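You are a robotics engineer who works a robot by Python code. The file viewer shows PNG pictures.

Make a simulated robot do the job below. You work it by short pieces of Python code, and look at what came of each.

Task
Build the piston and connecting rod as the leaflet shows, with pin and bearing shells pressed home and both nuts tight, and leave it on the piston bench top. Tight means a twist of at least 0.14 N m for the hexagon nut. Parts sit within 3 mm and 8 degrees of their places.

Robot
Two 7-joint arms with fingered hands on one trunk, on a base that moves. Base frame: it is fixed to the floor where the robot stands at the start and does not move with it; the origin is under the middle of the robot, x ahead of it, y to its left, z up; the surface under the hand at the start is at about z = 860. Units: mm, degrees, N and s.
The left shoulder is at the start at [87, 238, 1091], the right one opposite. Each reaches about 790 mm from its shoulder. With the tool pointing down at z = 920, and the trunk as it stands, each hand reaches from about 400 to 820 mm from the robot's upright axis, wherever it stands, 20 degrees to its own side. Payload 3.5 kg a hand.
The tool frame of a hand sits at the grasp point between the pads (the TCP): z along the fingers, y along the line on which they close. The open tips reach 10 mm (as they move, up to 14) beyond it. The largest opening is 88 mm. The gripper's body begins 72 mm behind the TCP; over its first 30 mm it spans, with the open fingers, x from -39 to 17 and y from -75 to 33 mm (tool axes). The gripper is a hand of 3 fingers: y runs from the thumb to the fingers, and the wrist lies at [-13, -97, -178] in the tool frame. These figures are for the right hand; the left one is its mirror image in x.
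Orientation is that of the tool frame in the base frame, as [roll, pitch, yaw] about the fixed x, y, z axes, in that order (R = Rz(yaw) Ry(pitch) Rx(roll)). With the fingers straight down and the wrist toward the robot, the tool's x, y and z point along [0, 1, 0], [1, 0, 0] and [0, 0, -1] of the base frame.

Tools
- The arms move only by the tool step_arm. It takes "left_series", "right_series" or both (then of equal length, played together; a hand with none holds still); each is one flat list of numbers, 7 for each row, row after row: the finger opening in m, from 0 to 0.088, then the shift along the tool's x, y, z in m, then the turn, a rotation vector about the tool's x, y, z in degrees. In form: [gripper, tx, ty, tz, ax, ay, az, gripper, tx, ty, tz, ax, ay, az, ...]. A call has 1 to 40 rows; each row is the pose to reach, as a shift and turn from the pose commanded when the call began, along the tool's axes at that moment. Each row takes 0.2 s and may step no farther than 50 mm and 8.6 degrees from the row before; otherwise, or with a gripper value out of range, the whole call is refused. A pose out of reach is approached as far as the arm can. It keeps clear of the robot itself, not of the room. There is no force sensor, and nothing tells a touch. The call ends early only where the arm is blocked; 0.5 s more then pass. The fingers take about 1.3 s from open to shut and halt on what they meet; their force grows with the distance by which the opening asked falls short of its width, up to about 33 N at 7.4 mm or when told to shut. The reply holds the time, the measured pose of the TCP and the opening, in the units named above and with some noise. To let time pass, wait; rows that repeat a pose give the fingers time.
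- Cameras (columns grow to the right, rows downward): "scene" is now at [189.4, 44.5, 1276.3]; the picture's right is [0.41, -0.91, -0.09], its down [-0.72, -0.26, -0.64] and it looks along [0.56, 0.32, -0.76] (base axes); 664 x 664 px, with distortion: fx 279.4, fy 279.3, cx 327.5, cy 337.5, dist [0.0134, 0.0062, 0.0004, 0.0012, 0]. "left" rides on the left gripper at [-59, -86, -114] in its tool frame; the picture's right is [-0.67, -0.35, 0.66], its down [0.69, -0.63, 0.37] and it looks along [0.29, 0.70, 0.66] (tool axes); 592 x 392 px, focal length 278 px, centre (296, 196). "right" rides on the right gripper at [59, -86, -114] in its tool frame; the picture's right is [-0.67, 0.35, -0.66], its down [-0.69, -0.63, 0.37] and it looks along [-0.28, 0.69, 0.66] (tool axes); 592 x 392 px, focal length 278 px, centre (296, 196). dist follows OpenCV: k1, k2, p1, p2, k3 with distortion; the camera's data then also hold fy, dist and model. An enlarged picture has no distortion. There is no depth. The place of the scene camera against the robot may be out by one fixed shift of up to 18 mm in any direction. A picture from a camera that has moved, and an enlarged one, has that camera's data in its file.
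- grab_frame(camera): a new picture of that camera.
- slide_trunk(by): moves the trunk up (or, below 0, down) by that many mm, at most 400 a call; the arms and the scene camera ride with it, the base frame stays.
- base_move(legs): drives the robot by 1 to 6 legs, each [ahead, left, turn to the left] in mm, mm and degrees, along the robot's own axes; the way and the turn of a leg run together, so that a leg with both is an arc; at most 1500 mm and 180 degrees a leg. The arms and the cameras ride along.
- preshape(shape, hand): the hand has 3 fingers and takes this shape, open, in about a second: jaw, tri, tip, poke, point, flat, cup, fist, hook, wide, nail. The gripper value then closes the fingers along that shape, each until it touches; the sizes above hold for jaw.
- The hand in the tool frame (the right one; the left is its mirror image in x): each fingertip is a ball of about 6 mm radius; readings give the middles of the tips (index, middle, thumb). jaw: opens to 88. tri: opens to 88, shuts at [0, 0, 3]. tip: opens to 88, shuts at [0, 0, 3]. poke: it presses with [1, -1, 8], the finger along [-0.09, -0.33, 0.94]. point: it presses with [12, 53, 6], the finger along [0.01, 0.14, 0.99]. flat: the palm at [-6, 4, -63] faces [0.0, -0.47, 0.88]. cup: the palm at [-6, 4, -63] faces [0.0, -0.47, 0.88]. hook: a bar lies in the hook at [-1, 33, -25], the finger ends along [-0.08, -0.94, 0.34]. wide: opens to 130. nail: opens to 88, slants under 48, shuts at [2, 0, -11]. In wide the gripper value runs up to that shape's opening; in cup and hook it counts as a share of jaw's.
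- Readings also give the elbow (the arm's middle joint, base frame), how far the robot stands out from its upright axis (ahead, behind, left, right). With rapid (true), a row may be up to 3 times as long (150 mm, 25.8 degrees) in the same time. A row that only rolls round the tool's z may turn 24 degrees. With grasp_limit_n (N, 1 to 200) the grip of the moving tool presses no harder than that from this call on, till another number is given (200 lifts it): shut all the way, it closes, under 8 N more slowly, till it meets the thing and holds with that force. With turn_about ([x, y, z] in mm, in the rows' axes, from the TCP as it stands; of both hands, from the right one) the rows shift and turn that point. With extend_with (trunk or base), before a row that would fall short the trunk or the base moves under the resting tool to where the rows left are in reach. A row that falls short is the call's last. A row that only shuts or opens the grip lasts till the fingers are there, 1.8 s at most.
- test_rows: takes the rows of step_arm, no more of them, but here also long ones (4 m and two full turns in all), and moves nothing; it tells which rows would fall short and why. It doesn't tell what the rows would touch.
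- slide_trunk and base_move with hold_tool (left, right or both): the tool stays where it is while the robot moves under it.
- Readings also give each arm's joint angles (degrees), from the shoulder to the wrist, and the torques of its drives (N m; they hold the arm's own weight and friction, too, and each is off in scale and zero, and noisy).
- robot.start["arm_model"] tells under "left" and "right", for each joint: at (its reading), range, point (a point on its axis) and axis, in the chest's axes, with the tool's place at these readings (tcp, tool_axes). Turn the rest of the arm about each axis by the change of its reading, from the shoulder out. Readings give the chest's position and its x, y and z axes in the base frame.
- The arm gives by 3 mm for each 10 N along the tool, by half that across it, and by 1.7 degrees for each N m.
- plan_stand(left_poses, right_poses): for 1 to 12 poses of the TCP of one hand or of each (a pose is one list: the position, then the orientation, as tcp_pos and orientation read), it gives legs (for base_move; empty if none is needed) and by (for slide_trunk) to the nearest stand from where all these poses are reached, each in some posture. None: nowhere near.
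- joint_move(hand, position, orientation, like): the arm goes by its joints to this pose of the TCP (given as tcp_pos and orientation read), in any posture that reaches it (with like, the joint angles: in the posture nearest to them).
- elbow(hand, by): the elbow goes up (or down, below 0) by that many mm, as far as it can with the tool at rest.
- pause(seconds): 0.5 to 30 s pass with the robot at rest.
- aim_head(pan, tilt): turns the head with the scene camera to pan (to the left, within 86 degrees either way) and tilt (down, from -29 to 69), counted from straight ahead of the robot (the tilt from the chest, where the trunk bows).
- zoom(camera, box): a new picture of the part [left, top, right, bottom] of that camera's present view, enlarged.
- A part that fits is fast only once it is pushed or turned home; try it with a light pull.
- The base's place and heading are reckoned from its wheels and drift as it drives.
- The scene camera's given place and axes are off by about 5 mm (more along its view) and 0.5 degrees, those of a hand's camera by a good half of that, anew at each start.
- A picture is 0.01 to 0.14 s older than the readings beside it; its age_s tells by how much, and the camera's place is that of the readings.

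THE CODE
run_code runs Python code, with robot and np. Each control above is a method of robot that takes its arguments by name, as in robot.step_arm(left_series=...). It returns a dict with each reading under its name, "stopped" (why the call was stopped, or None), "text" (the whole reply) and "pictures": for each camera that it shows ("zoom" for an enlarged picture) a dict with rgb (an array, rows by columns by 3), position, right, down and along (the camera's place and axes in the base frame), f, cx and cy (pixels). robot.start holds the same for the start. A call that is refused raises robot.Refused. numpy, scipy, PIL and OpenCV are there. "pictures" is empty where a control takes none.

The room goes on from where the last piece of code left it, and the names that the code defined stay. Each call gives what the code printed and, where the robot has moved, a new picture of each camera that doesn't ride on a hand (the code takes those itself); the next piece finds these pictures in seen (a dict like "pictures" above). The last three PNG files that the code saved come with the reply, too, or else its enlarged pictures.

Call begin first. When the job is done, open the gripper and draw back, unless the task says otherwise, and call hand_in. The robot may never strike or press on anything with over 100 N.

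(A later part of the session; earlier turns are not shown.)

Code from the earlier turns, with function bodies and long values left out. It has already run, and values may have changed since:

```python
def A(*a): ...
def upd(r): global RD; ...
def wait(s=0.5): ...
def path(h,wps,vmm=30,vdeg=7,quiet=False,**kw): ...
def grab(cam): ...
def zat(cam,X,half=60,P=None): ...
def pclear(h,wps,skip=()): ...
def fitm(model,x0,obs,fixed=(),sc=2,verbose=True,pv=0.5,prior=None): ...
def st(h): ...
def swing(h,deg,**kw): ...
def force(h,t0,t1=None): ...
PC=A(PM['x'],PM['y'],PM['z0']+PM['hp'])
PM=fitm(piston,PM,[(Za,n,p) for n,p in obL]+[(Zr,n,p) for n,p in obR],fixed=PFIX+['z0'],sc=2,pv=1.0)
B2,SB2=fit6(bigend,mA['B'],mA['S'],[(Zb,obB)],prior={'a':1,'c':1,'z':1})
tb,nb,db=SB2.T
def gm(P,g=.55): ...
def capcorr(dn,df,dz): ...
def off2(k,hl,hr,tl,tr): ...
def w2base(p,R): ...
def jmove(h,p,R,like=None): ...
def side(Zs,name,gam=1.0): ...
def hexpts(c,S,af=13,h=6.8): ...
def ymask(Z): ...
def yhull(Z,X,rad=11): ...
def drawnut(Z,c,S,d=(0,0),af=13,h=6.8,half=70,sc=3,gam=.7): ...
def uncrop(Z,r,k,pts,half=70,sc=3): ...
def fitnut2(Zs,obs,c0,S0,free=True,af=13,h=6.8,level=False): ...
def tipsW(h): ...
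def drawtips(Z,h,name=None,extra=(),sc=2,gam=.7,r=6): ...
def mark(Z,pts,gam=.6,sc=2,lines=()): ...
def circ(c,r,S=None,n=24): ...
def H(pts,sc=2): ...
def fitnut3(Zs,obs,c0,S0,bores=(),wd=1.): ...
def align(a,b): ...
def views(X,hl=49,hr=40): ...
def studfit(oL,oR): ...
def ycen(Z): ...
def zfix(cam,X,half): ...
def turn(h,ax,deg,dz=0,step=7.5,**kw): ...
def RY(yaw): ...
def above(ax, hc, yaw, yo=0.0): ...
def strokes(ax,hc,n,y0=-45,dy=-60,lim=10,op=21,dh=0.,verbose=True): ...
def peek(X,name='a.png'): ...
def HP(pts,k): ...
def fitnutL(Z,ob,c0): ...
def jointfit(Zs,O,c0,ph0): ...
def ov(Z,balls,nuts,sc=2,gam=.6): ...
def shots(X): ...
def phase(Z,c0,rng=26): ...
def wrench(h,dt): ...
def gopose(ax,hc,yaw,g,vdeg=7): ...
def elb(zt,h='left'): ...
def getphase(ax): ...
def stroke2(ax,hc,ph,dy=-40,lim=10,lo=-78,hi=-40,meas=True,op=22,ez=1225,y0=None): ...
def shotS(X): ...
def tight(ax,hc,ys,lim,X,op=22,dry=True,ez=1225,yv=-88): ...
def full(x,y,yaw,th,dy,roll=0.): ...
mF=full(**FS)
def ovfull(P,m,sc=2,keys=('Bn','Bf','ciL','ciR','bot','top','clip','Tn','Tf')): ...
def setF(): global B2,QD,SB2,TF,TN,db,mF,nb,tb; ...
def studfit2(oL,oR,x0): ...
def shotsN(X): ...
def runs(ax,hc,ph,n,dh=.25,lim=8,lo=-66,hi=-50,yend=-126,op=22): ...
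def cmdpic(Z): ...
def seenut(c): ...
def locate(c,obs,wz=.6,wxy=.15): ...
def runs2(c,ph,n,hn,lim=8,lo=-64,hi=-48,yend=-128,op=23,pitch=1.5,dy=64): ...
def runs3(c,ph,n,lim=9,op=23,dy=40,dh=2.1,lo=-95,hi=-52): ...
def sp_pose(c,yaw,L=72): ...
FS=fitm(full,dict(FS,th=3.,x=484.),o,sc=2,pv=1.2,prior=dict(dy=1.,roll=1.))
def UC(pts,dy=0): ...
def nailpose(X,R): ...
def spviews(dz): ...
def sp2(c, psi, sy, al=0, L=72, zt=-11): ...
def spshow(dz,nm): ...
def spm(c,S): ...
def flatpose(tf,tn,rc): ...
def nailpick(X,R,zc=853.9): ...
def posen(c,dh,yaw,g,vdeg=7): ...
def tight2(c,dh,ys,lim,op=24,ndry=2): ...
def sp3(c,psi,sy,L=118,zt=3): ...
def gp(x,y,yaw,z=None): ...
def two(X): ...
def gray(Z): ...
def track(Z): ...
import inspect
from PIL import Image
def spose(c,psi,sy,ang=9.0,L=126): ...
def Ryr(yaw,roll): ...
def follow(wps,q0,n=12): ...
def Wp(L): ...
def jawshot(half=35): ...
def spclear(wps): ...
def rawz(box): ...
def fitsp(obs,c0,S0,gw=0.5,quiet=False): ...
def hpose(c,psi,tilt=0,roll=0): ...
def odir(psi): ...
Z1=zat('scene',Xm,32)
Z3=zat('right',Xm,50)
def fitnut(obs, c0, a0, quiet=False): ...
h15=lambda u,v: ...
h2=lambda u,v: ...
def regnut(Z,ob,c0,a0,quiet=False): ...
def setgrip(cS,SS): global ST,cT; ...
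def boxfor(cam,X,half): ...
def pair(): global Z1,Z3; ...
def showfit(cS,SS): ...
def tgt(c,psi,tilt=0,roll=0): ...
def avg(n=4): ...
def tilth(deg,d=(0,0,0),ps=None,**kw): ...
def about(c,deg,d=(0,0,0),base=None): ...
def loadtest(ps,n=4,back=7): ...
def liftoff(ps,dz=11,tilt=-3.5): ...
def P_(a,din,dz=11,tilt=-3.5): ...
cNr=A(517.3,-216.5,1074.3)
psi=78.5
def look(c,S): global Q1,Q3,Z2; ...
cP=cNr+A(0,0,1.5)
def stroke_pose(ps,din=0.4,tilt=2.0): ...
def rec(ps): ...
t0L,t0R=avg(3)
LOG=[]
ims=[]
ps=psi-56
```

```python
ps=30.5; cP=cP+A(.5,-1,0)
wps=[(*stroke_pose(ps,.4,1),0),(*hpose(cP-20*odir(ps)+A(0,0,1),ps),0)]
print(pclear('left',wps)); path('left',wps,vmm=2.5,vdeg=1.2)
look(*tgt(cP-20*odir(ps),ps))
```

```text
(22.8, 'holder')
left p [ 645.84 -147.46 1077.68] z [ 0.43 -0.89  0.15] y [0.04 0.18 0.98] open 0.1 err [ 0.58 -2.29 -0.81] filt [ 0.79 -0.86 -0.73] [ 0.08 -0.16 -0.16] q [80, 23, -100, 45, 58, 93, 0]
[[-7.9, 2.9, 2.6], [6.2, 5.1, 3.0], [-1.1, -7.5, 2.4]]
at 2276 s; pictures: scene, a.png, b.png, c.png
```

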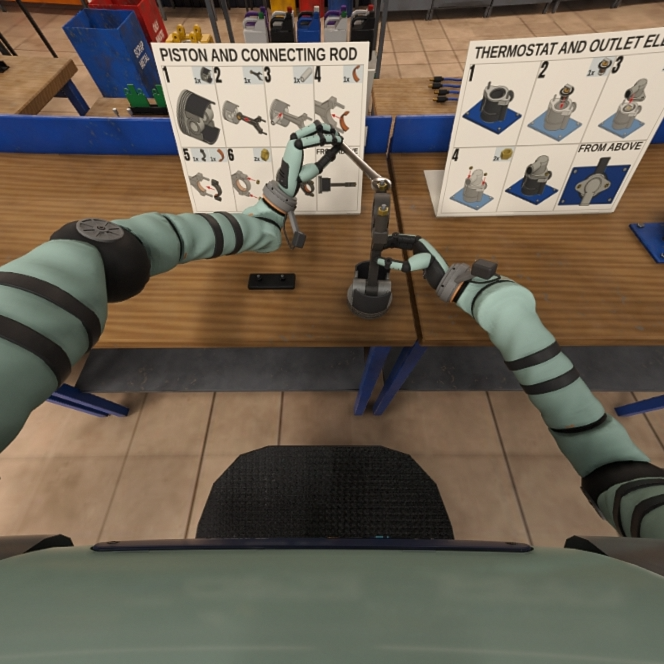

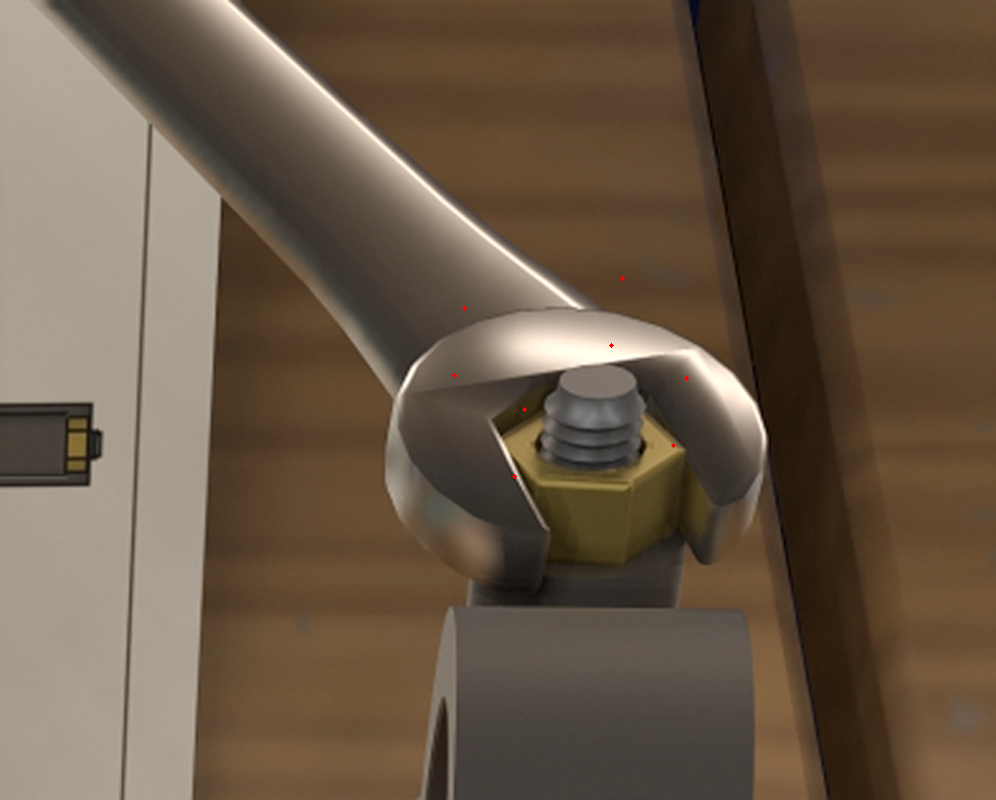

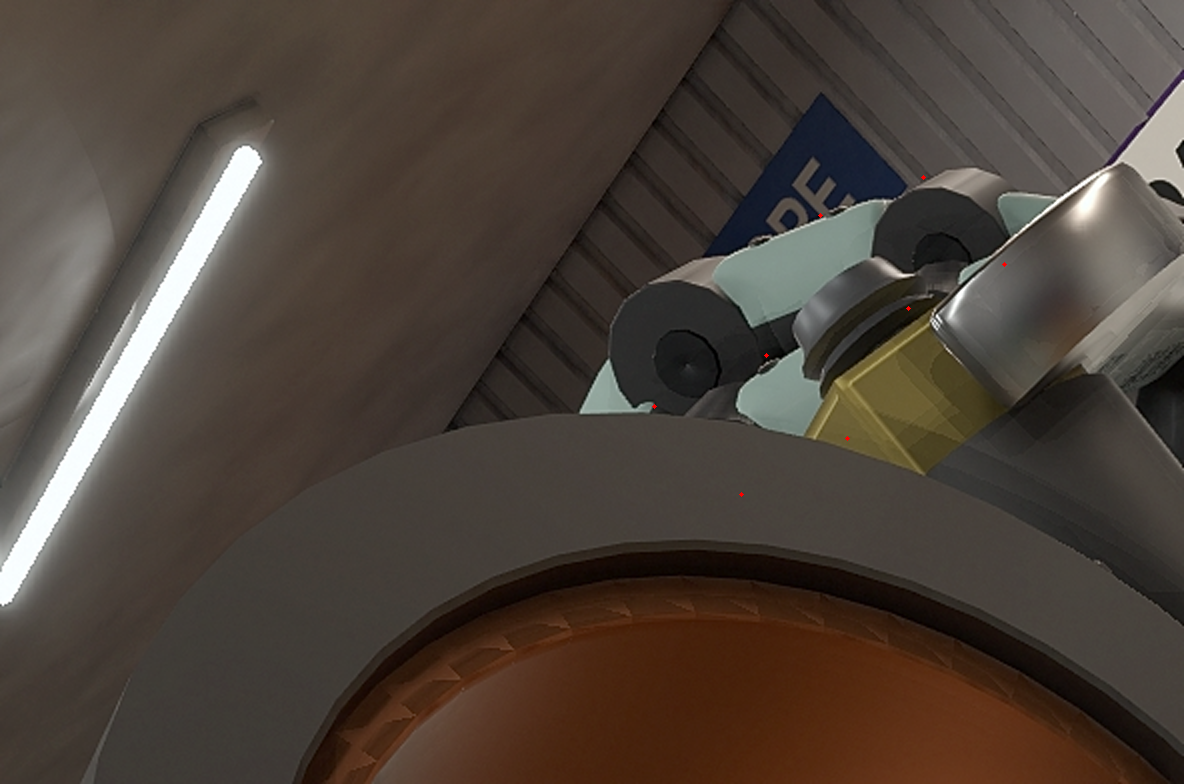

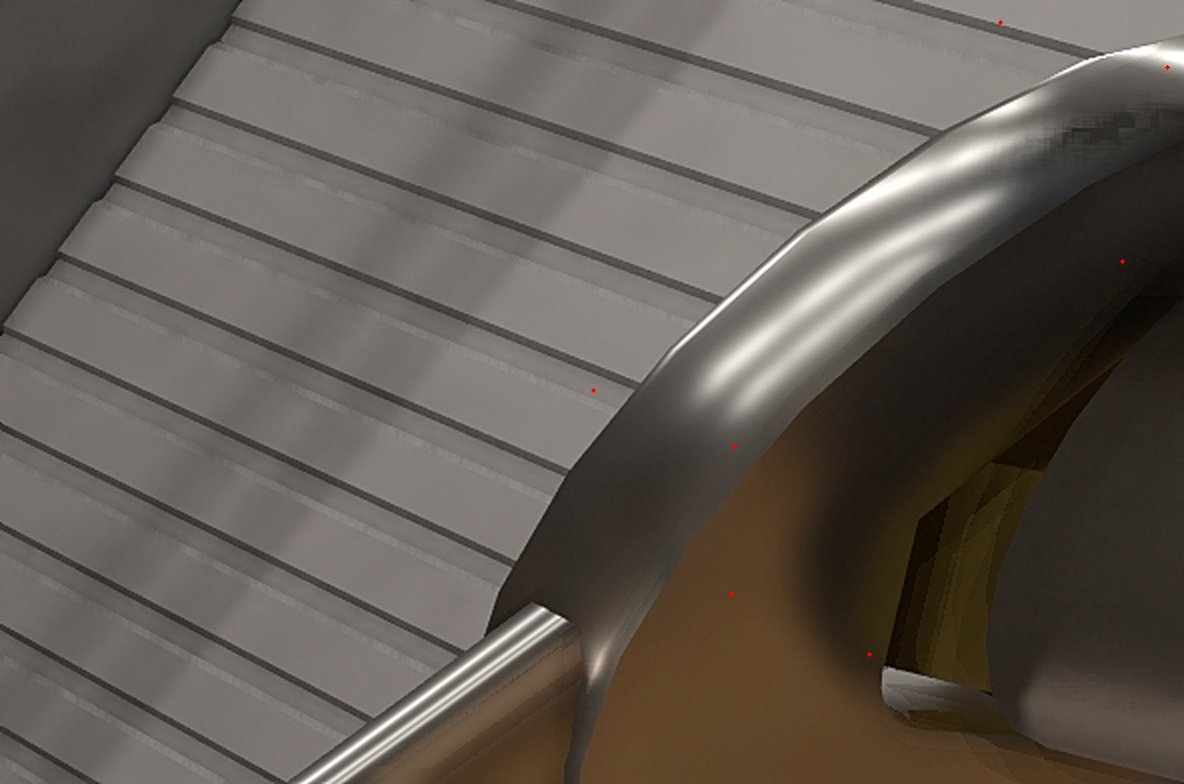

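```python
st('right'); print(RD['right_fingertips'], force('right',t0R).round(1))
Image.fromarray(mark(zat('scene',A(490,-215,975),85),[],sc=1.4,gam=.7)).save('a.png'); Image.fromarray(mark(grab('right'),[],sc=2,gam=.7)).save('b.png')
Image.fromarray(mark(grab('left'),[],sc=2,gam=.7)).save('c.png')
```

```text
right p [ 484.7  -220.    981.31] z [ 0.04  1.   -0.03] y [ 1.   -0.04 -0.03] open 20.6 err [ 3.08 -1.01 -2.8 ] filt [ 2.79 -1.25 -2.49] [-0.03  0.31 -0.11] q [15, 33, -15, 112, 92, -33, 53]
[[6.2, 19.4, 2.9], [-9.9, 17.6, 3.9], [0.6, -14.7, 1.9]] [-8.3 -2.1  3.1]
at 2276 s; pictures: a.png, b.png, c.png
```

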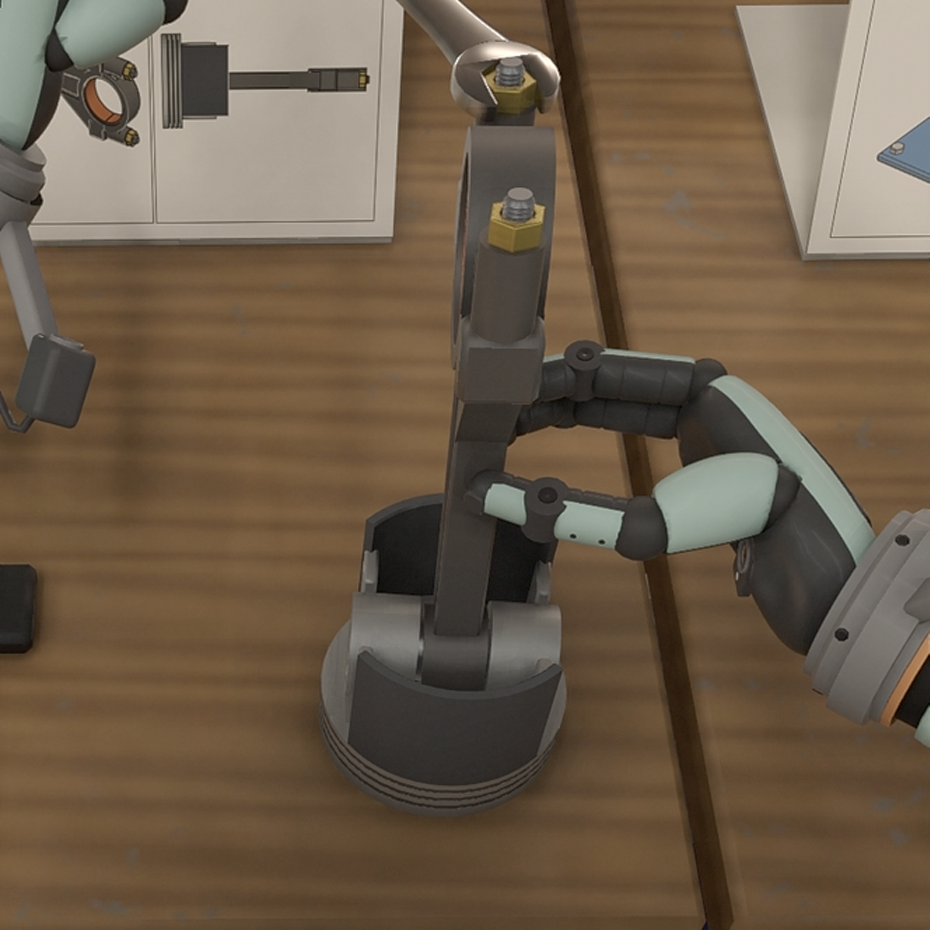

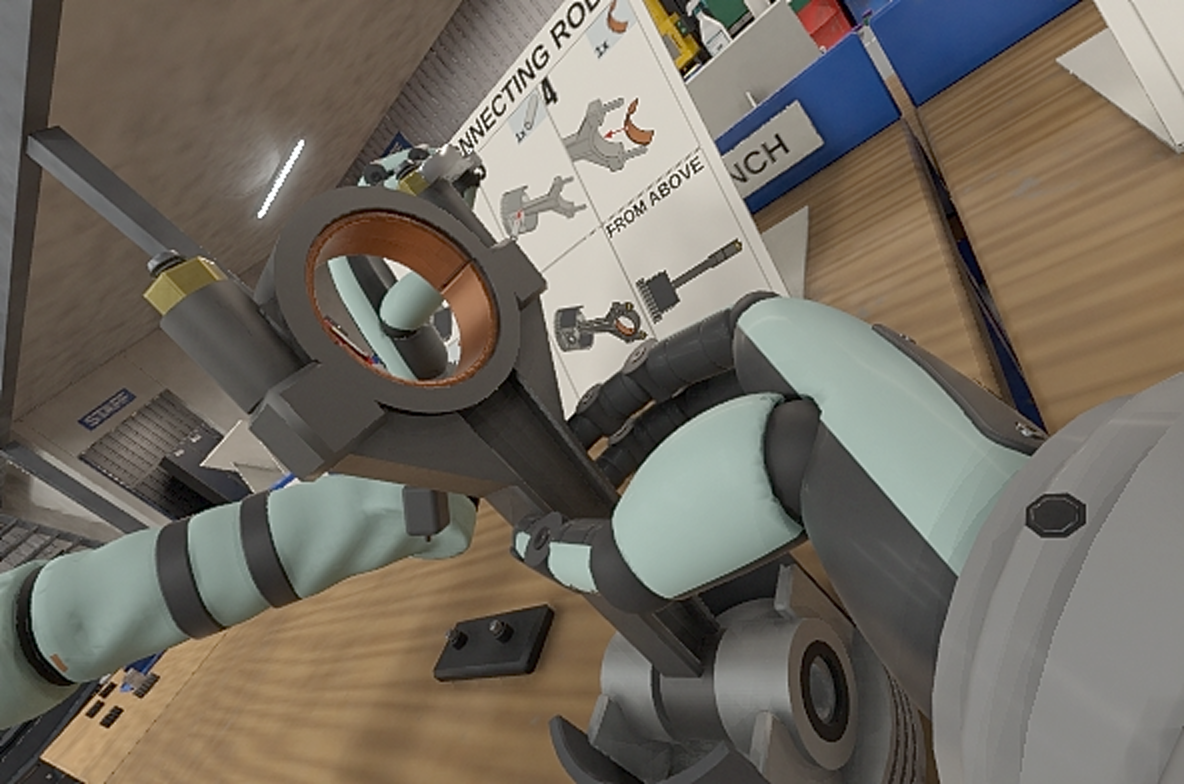

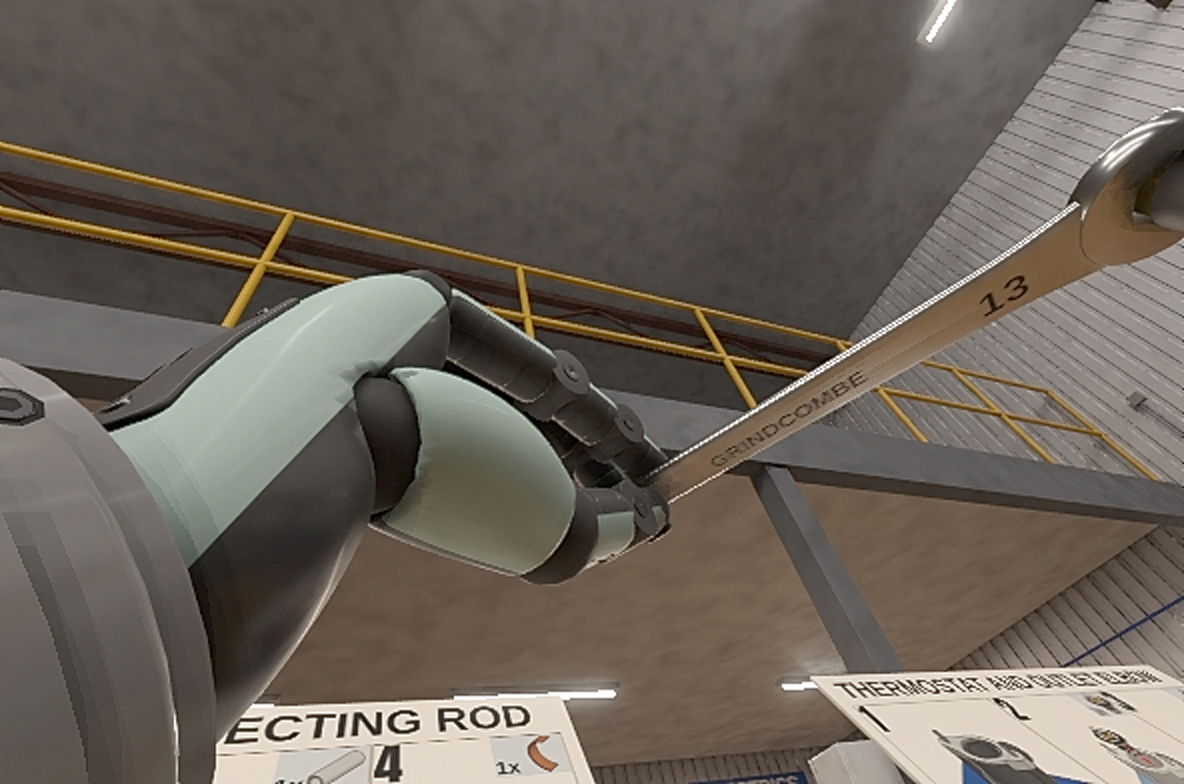

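```python
for d in (12,5):
    path('left',[(*hpose(cP-d*odir(ps)+A(0,0,0),ps),0)],vmm=2.5,vdeg=1.2,quiet=True)
    print(d,force('right',t0R).round(1))
BR=[130.,50.,240.,123.]
look(*tgt(cP-5*odir(ps),ps))
```

```text
12 [-0.8  0.7  2.6]
5 [4.  2.8 0.6]
[[-7.9, 2.9, 2.6], [9.2, 4.6, 3.2], [-0.1, -8.1, 1.8]]
at 2278 s; pictures: scene, a.png, b.png, c.png
```

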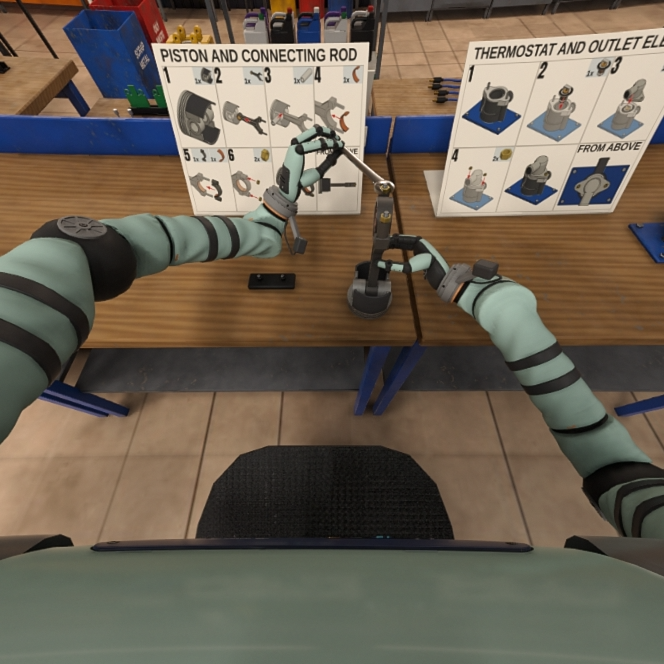

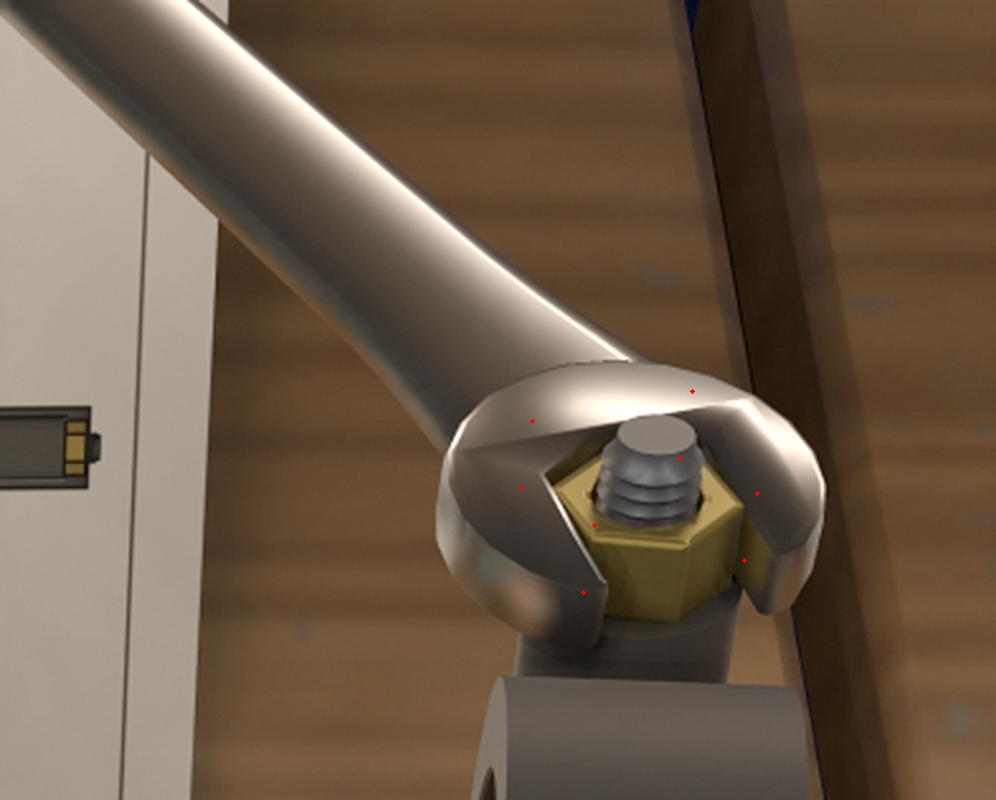

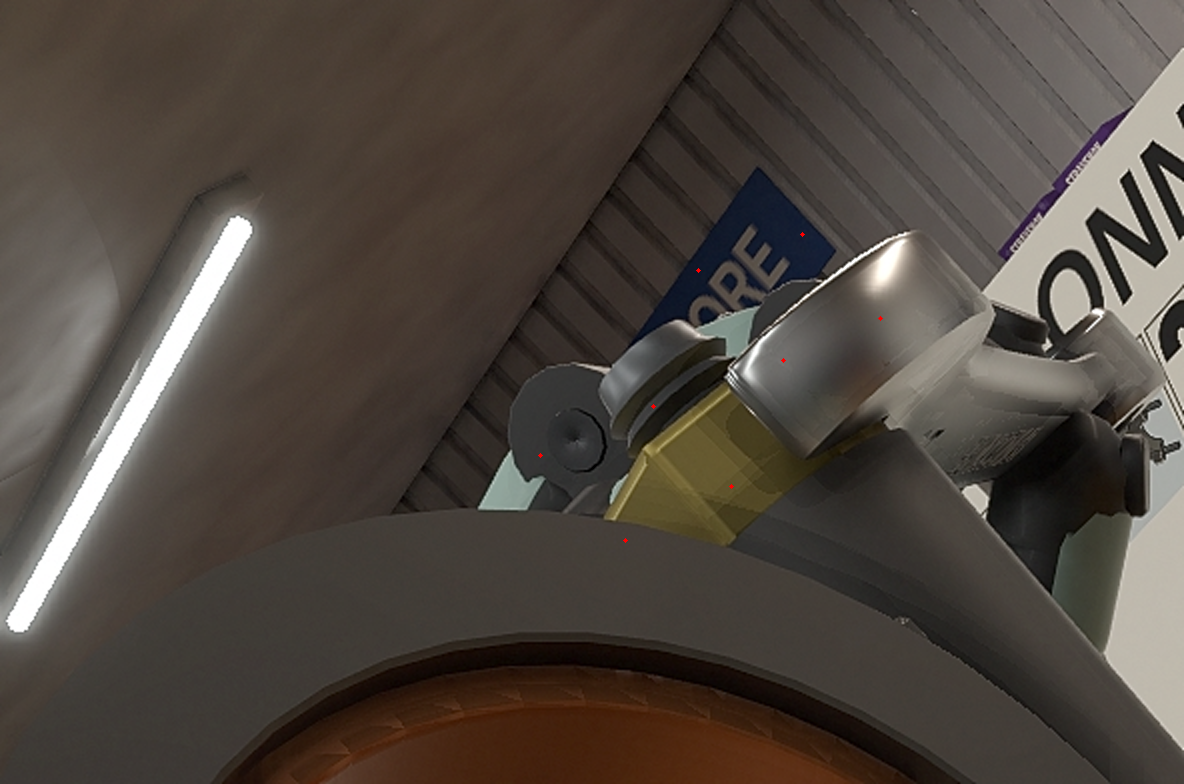

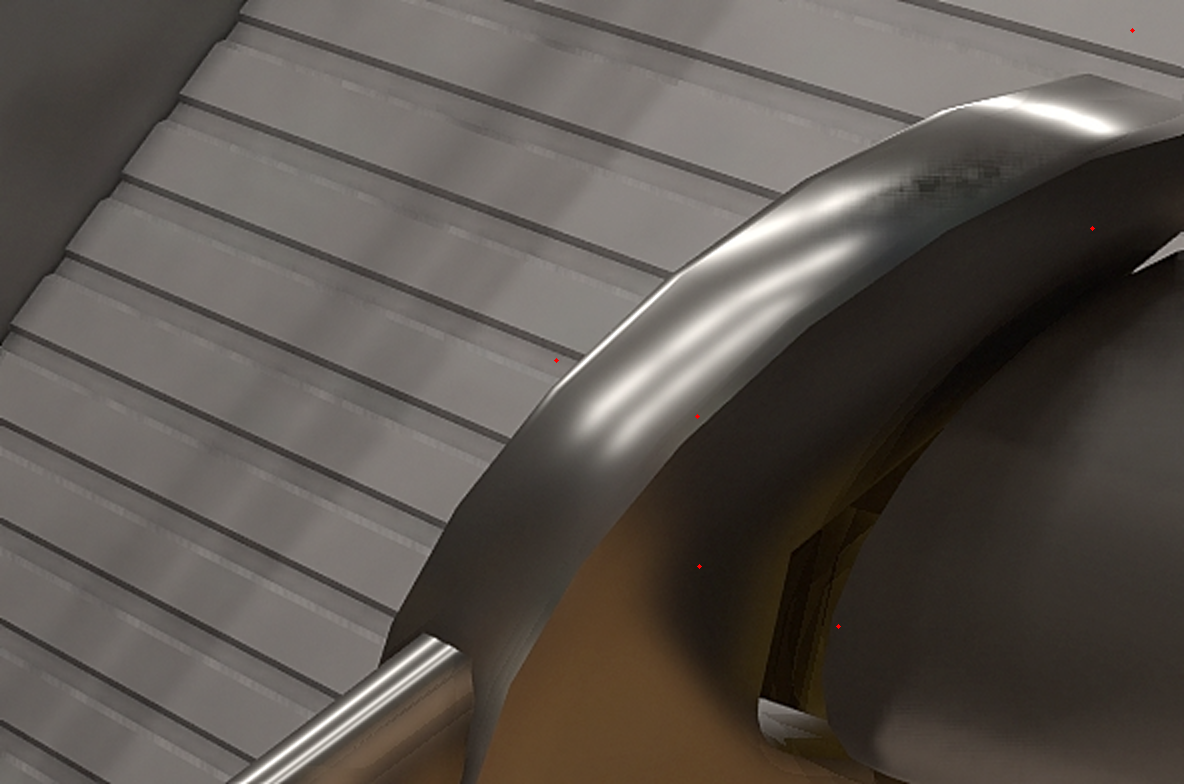

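```python
cP=cP-10*odir(30.5)+A(0,0,-.5)
path('left',[(*stroke_pose(33.5,0,0),0)],vmm=2.5,vdeg=1.2,quiet=True); print(force('right',t0R).round(1))
path('left',[P_(34,.3,5,-1.5),P_(33,-.3,9,-3),P_(34.5,.6,11,-3.5),P_(33,-.3,11,-3.5),P_(34.5,.6,11,-3.5)],vmm=2.5,vdeg=1.2); print(force('right',t0R).round(1))
look(*tgt(cP+A(0,0,18),34.5))
```

```text
[ 1.   0.  -0.3]
left p [ 631.34 -141.83 1087.9 ] z [ 0.5  -0.85  0.15] y [0.08 0.21 0.97] open 0.8 err [0.05 1.15 0.11] filt [ 0.31 -0.05  0.01] [ 0.16  0.01 -0.24] q [81, 30, -97, 61, 65, 89, -10]
[ 2.   1.2 -0.5]
[[-7.9, 2.9, 2.6], [9.2, 6.6, 3.3], [-0.1, -8.1, 1.8]]
at 2282 s; pictures: scene, a.png, b.png, c.png
```

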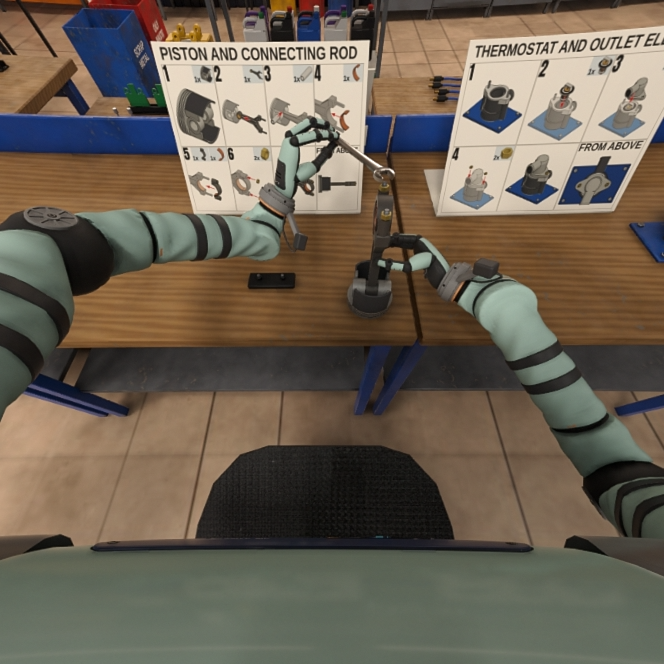

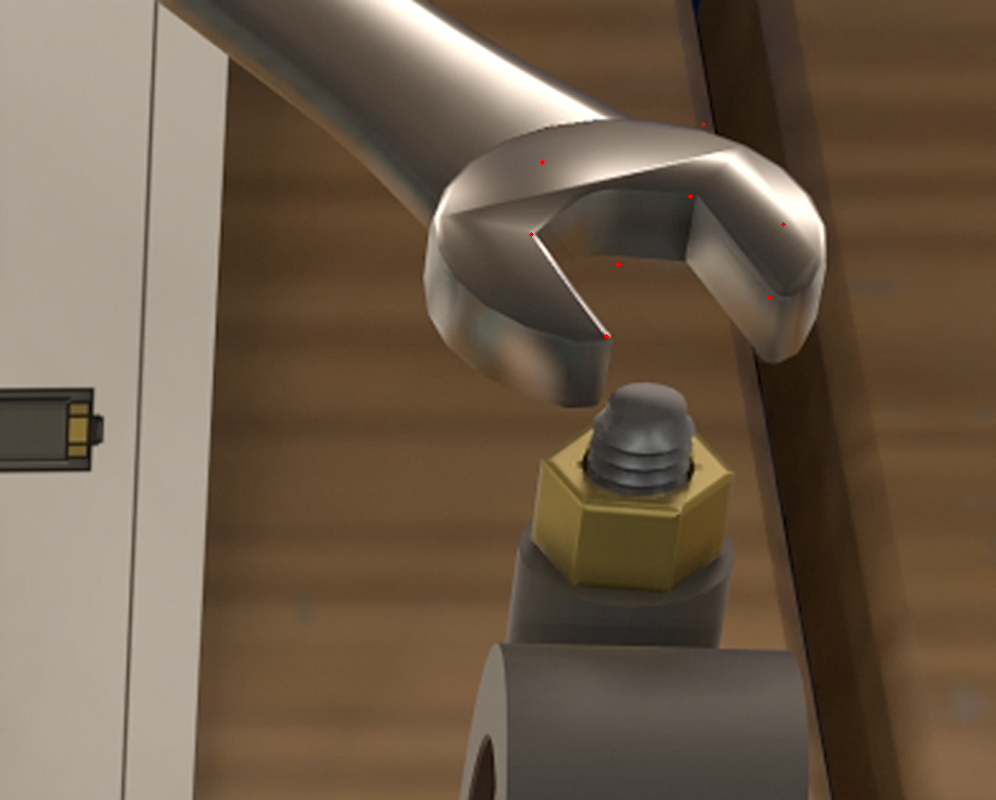

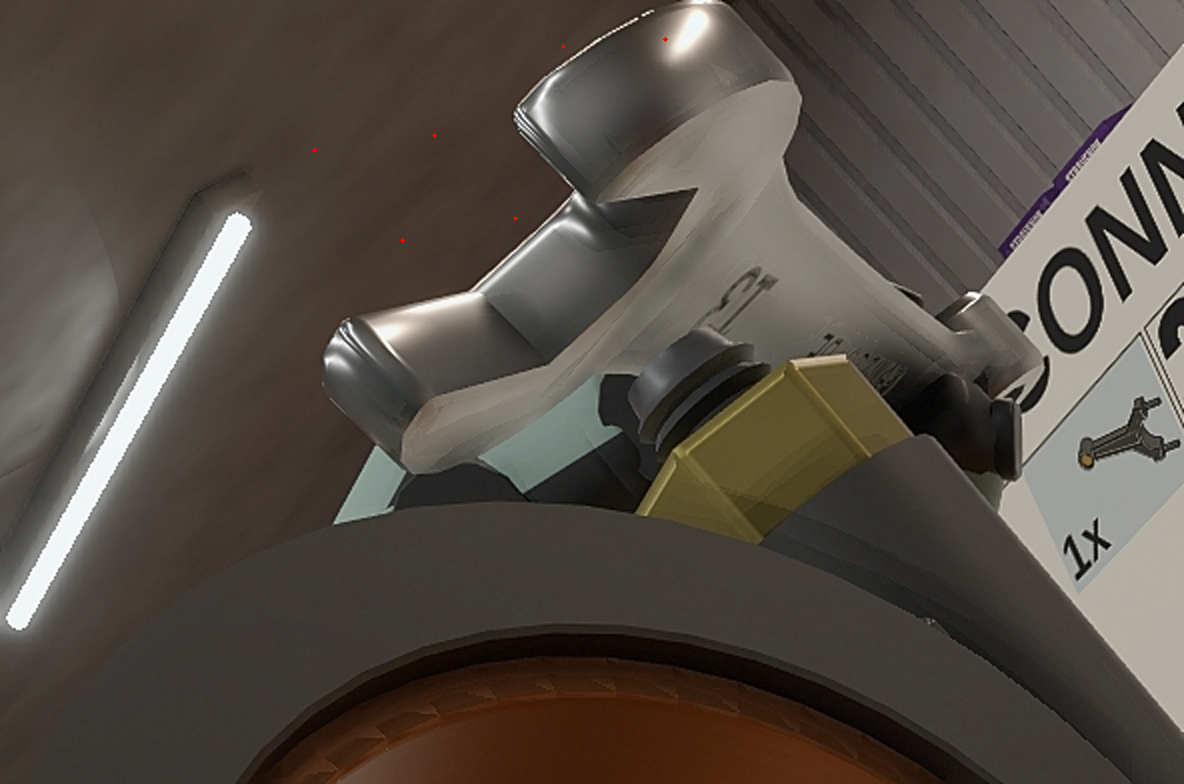

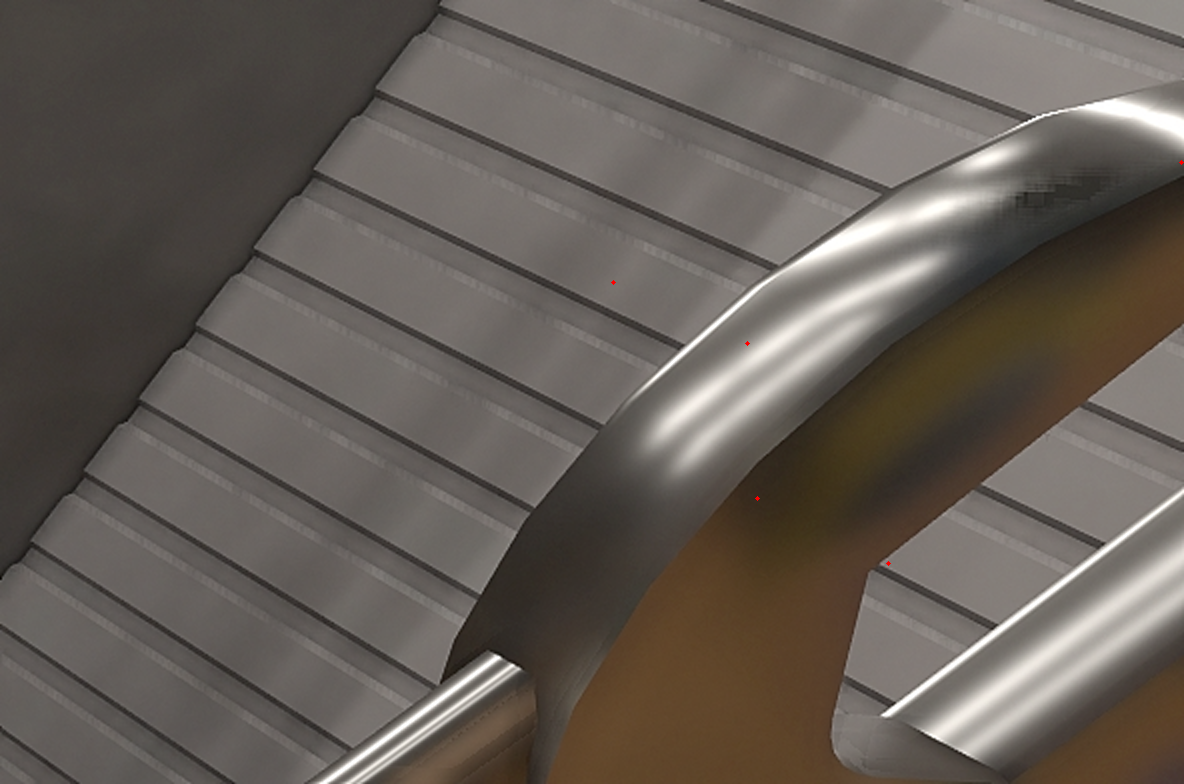

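```python
wps=[(*hpose(cP+A(0,0,20)-22*odir(60),55,-1),0),(*hpose(cP+A(0,0,14)-34*odir(93),90,-1),0)]
print(pclear('left',wps)); path('left',wps,vmm=10,vdeg=4)
print(FS,PM,PC)
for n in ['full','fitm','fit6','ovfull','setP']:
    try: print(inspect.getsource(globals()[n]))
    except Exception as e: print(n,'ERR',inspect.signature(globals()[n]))
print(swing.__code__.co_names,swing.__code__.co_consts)
print(mF.keys())
```

```text
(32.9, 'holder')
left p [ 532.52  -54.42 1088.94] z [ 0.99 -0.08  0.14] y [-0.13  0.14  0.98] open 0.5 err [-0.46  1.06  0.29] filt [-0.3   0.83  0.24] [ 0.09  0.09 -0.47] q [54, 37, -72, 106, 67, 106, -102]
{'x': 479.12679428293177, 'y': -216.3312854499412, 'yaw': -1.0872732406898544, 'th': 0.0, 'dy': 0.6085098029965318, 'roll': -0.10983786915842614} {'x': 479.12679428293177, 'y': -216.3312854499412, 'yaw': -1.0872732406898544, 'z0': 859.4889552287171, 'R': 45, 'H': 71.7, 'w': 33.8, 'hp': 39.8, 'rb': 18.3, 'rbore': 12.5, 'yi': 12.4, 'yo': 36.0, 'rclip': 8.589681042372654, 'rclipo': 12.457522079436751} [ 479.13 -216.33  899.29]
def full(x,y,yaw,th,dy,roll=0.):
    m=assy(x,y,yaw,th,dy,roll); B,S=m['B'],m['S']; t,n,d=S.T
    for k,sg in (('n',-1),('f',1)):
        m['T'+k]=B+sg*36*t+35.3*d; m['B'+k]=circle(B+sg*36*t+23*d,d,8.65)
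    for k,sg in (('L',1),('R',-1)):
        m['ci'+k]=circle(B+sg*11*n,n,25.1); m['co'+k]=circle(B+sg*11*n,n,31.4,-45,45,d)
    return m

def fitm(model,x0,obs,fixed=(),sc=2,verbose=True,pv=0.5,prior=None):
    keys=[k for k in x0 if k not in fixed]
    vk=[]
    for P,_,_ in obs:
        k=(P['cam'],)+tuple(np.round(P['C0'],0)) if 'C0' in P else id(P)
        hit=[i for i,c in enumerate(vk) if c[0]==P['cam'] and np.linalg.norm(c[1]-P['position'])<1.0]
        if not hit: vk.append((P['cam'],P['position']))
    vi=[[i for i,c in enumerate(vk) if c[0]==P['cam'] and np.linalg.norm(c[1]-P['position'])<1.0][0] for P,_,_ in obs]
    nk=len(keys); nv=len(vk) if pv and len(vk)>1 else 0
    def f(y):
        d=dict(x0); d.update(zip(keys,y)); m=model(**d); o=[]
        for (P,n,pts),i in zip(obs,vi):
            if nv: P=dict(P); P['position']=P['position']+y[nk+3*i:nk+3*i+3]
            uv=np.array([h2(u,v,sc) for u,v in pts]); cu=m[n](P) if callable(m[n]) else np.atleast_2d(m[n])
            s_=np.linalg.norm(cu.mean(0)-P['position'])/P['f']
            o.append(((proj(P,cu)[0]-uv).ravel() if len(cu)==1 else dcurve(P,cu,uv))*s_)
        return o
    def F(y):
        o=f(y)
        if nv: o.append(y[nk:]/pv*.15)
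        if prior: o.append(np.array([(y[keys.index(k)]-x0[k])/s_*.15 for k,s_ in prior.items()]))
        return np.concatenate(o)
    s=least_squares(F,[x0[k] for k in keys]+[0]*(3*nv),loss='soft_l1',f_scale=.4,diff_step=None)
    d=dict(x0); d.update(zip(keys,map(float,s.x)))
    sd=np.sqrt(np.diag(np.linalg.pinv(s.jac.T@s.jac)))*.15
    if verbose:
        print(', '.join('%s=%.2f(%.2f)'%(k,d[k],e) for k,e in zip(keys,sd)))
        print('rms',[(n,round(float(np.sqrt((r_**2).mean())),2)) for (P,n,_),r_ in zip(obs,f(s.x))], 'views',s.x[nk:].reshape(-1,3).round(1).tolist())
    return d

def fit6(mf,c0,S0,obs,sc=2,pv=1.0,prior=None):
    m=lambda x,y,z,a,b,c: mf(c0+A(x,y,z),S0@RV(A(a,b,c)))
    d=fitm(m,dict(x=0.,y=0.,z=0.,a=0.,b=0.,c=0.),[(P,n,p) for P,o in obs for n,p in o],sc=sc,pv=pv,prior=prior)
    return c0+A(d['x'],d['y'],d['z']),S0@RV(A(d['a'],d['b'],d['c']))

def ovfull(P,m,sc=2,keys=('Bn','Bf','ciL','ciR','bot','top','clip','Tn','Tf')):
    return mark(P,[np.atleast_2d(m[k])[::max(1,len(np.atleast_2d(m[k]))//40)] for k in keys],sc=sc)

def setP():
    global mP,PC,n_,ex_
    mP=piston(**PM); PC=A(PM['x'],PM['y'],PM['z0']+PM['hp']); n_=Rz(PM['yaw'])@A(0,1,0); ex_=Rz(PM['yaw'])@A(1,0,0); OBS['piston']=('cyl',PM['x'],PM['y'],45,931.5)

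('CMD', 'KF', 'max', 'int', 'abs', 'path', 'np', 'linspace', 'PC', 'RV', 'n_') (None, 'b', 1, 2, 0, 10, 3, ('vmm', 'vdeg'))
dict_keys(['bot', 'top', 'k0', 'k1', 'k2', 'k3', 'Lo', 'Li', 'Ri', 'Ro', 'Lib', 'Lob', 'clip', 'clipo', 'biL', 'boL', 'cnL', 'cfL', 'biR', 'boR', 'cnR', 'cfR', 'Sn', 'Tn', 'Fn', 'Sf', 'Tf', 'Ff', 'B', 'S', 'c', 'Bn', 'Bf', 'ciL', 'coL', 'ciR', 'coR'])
at 2285 s; pictures: scene
```

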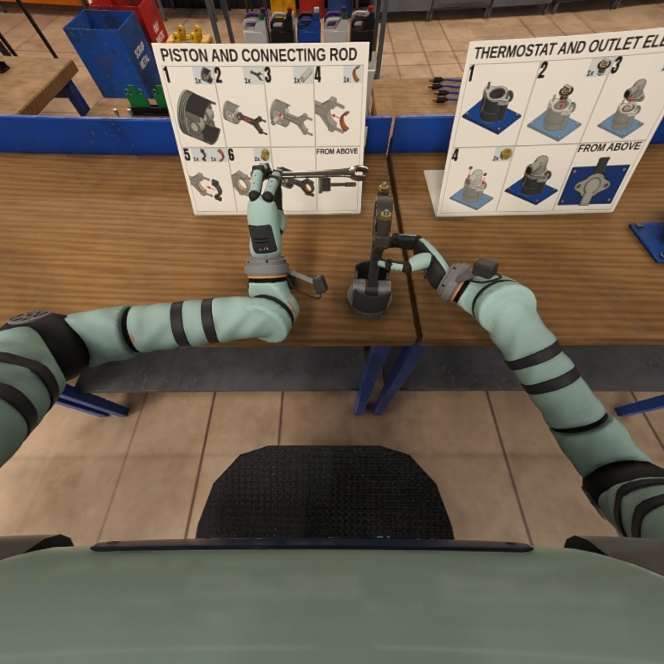

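```python
ZA=zat('scene',A(485,-215,975),80); ZB=grab('right')
F1=dict(FS,x=470,th=4.5,yaw=-2.5); m=full(**F1)
Image.fromarray(ovfull(ZA,m,sc=2)[:, 300:1000]).save('a.png'); Image.fromarray(ovfull(ZB,m,sc=2)).save('b.png'); print(h2)
```

```text
<function <lambda> at 0x7f6d2ee1a700>
at 2285 s; pictures: a.png, b.png
```

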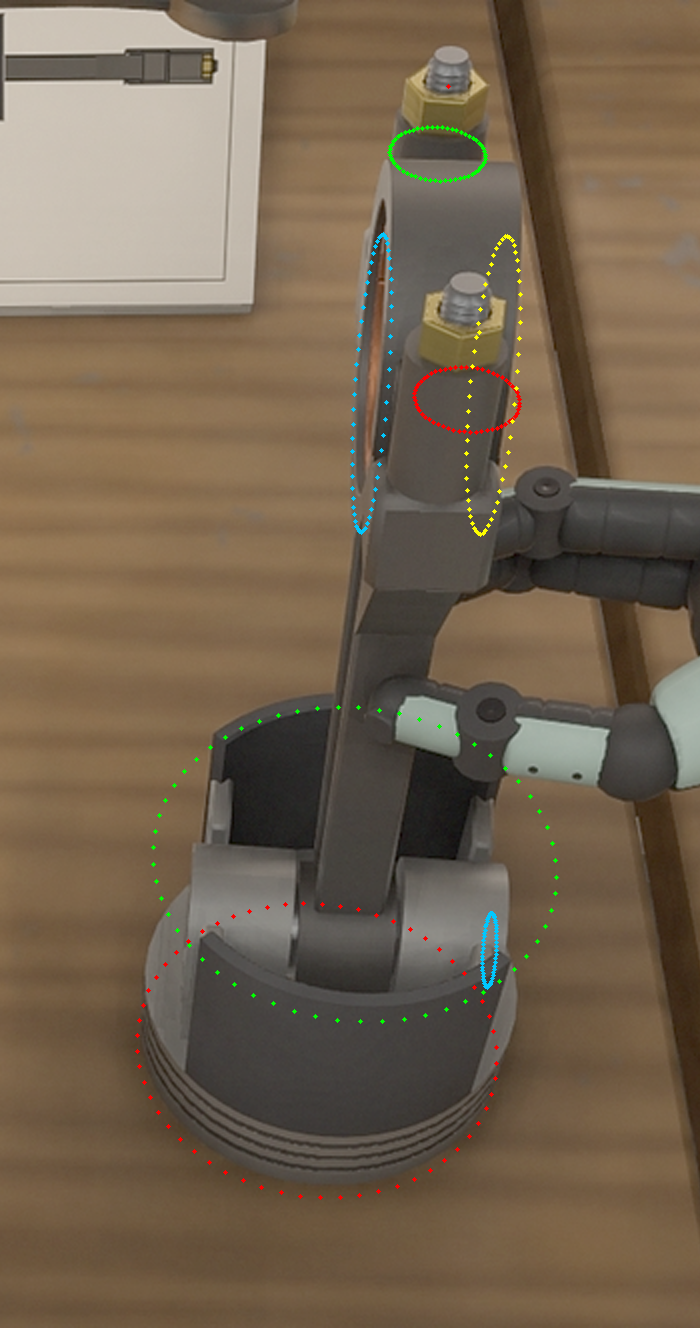

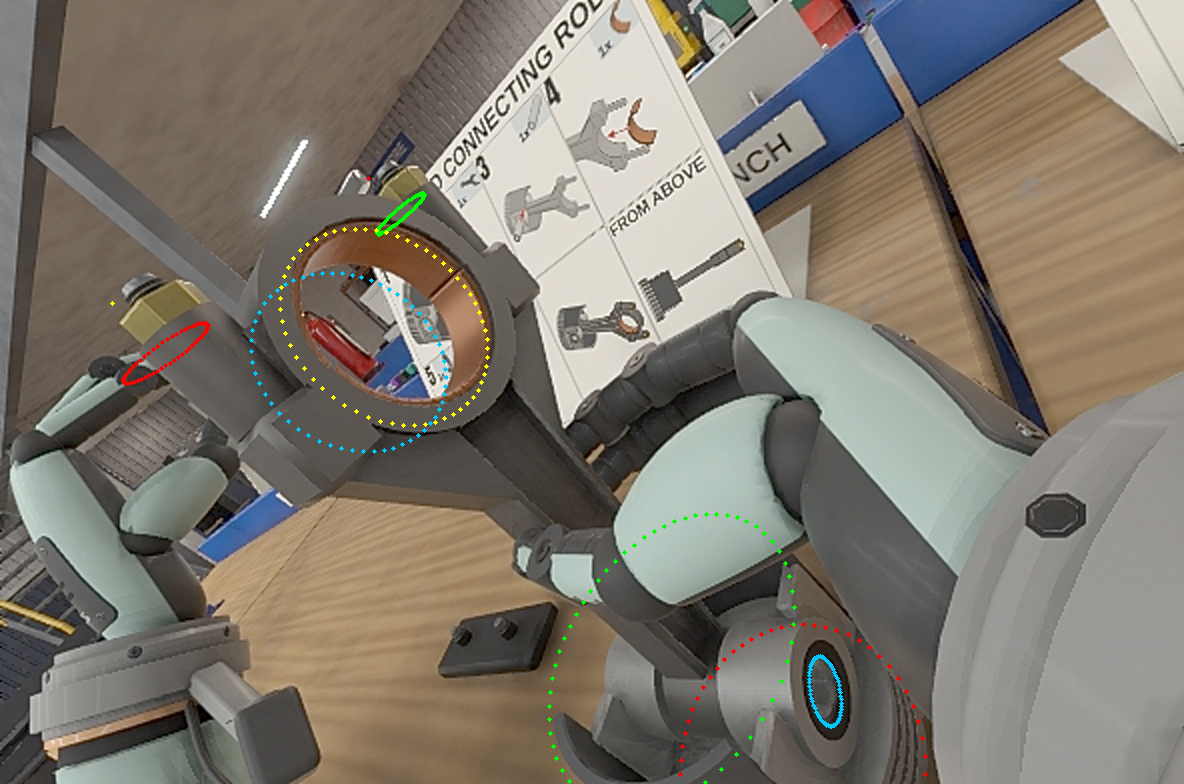

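```python
def h2(u,v,sc=2): return H([u,v],sc)
ob=[(ZA,'Tf',[(751,56)]),(ZA,'Tn',[(768,285)]),(ZA,'bot',[(630,1186),(550,1168),(720,1167),(480,1112)]),
    (ZB,'ciR',[(296,300),(328,236),(400,226),(470,280),(498,345),(470,400),(420,406),(345,372)]),(ZB,'clip',[(824,655),(810,680),(830,727),(843,700)]),(ZB,'Tn',[(134,283)]),(ZB,'Tf',[(382,171)])]
F1=fitm(full,dict(F1,th=6.5),ob,fixed=('dy','roll'),pv=2.0)
m=full(**F1); Image.fromarray(ovfull(ZB,m,sc=2)).save('b.png'); print(m['B'],m['Tf'],m['Tn'])
```

```text
x=471.08(1.47), y=-217.18(1.42), yaw=-2.34(0.21), th=6.17(0.06)
rms [('Tf', 0.09), ('Tn', 2.32), ('bot', 0.8), ('ciR', 1.01), ('clip', 0.41), ('Tn', 0.02), ('Tf', 0.61)] views [[-1.2, 0.2, -2.3], [1.2, -0.2, -0.4]]
[ 487.2  -216.94 1047.62] [ 526.75 -218.5  1078.85] [ 455.23 -215.56 1086.59]
at 2285 s; pictures: b.png
```

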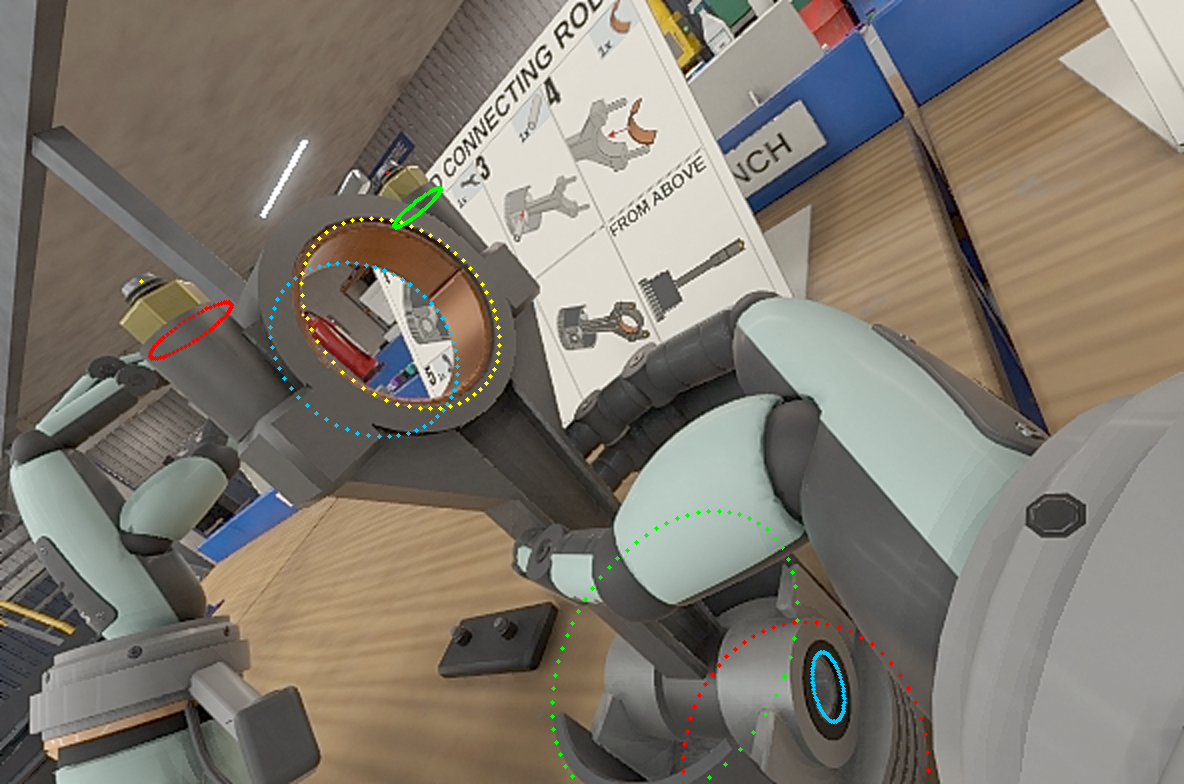

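```python
FS.update(F1); FS['x']=470.6; setF()
t1R=np.array(RD['right_joint torques'])
swing('right',-6.6); print(force('right',t0R).round(1))
FS['th']=-0.2; setF()
cNr=B2+36*tb+26.25*db; print(cNr)
BS=boxfor('scene',cNr+A(4,8,4),26); BR=boxfor('right',cNr+A(0,3,4),50); pair()
Image.fromarray(mark(Z1,[cNr],sc=1.5,gam=.8)).save('a.png'); Image.fromarray(mark(Z3,[cNr],sc=2,gam=.8)).save('b.png')
Image.fromarray(ovfull(grab('right'),mF,sc=2)).save('c.png')
```

```text
[ 486.72 -216.94 1047.62] [ 0.11 -0.    0.99] [ 526.35 -218.5  1079.54] [ 454.82 -215.56 1087.28]
right p [ 471.94 -220.14  984.14] z [ 0.05  1.   -0.04] y [ 1.   -0.05  0.08] open 20.0 err [-0.02 -1.79 -0.92] filt [-0.2  -1.79 -0.37] [-0.23  0.39 -0.31] q [13, 30, -14, 112, 98, -32, 40]
[-1.  -1.4 -0.3]
[ 470.11 -216.26 1048.49] [-0.  0.  1.] [ 505.96 -217.66 1084.61] [ 434.02 -214.72 1084.36]
[ 505.99 -217.68 1074.86]
at 2286 s; pictures: scene, a.png, b.png, c.png
```

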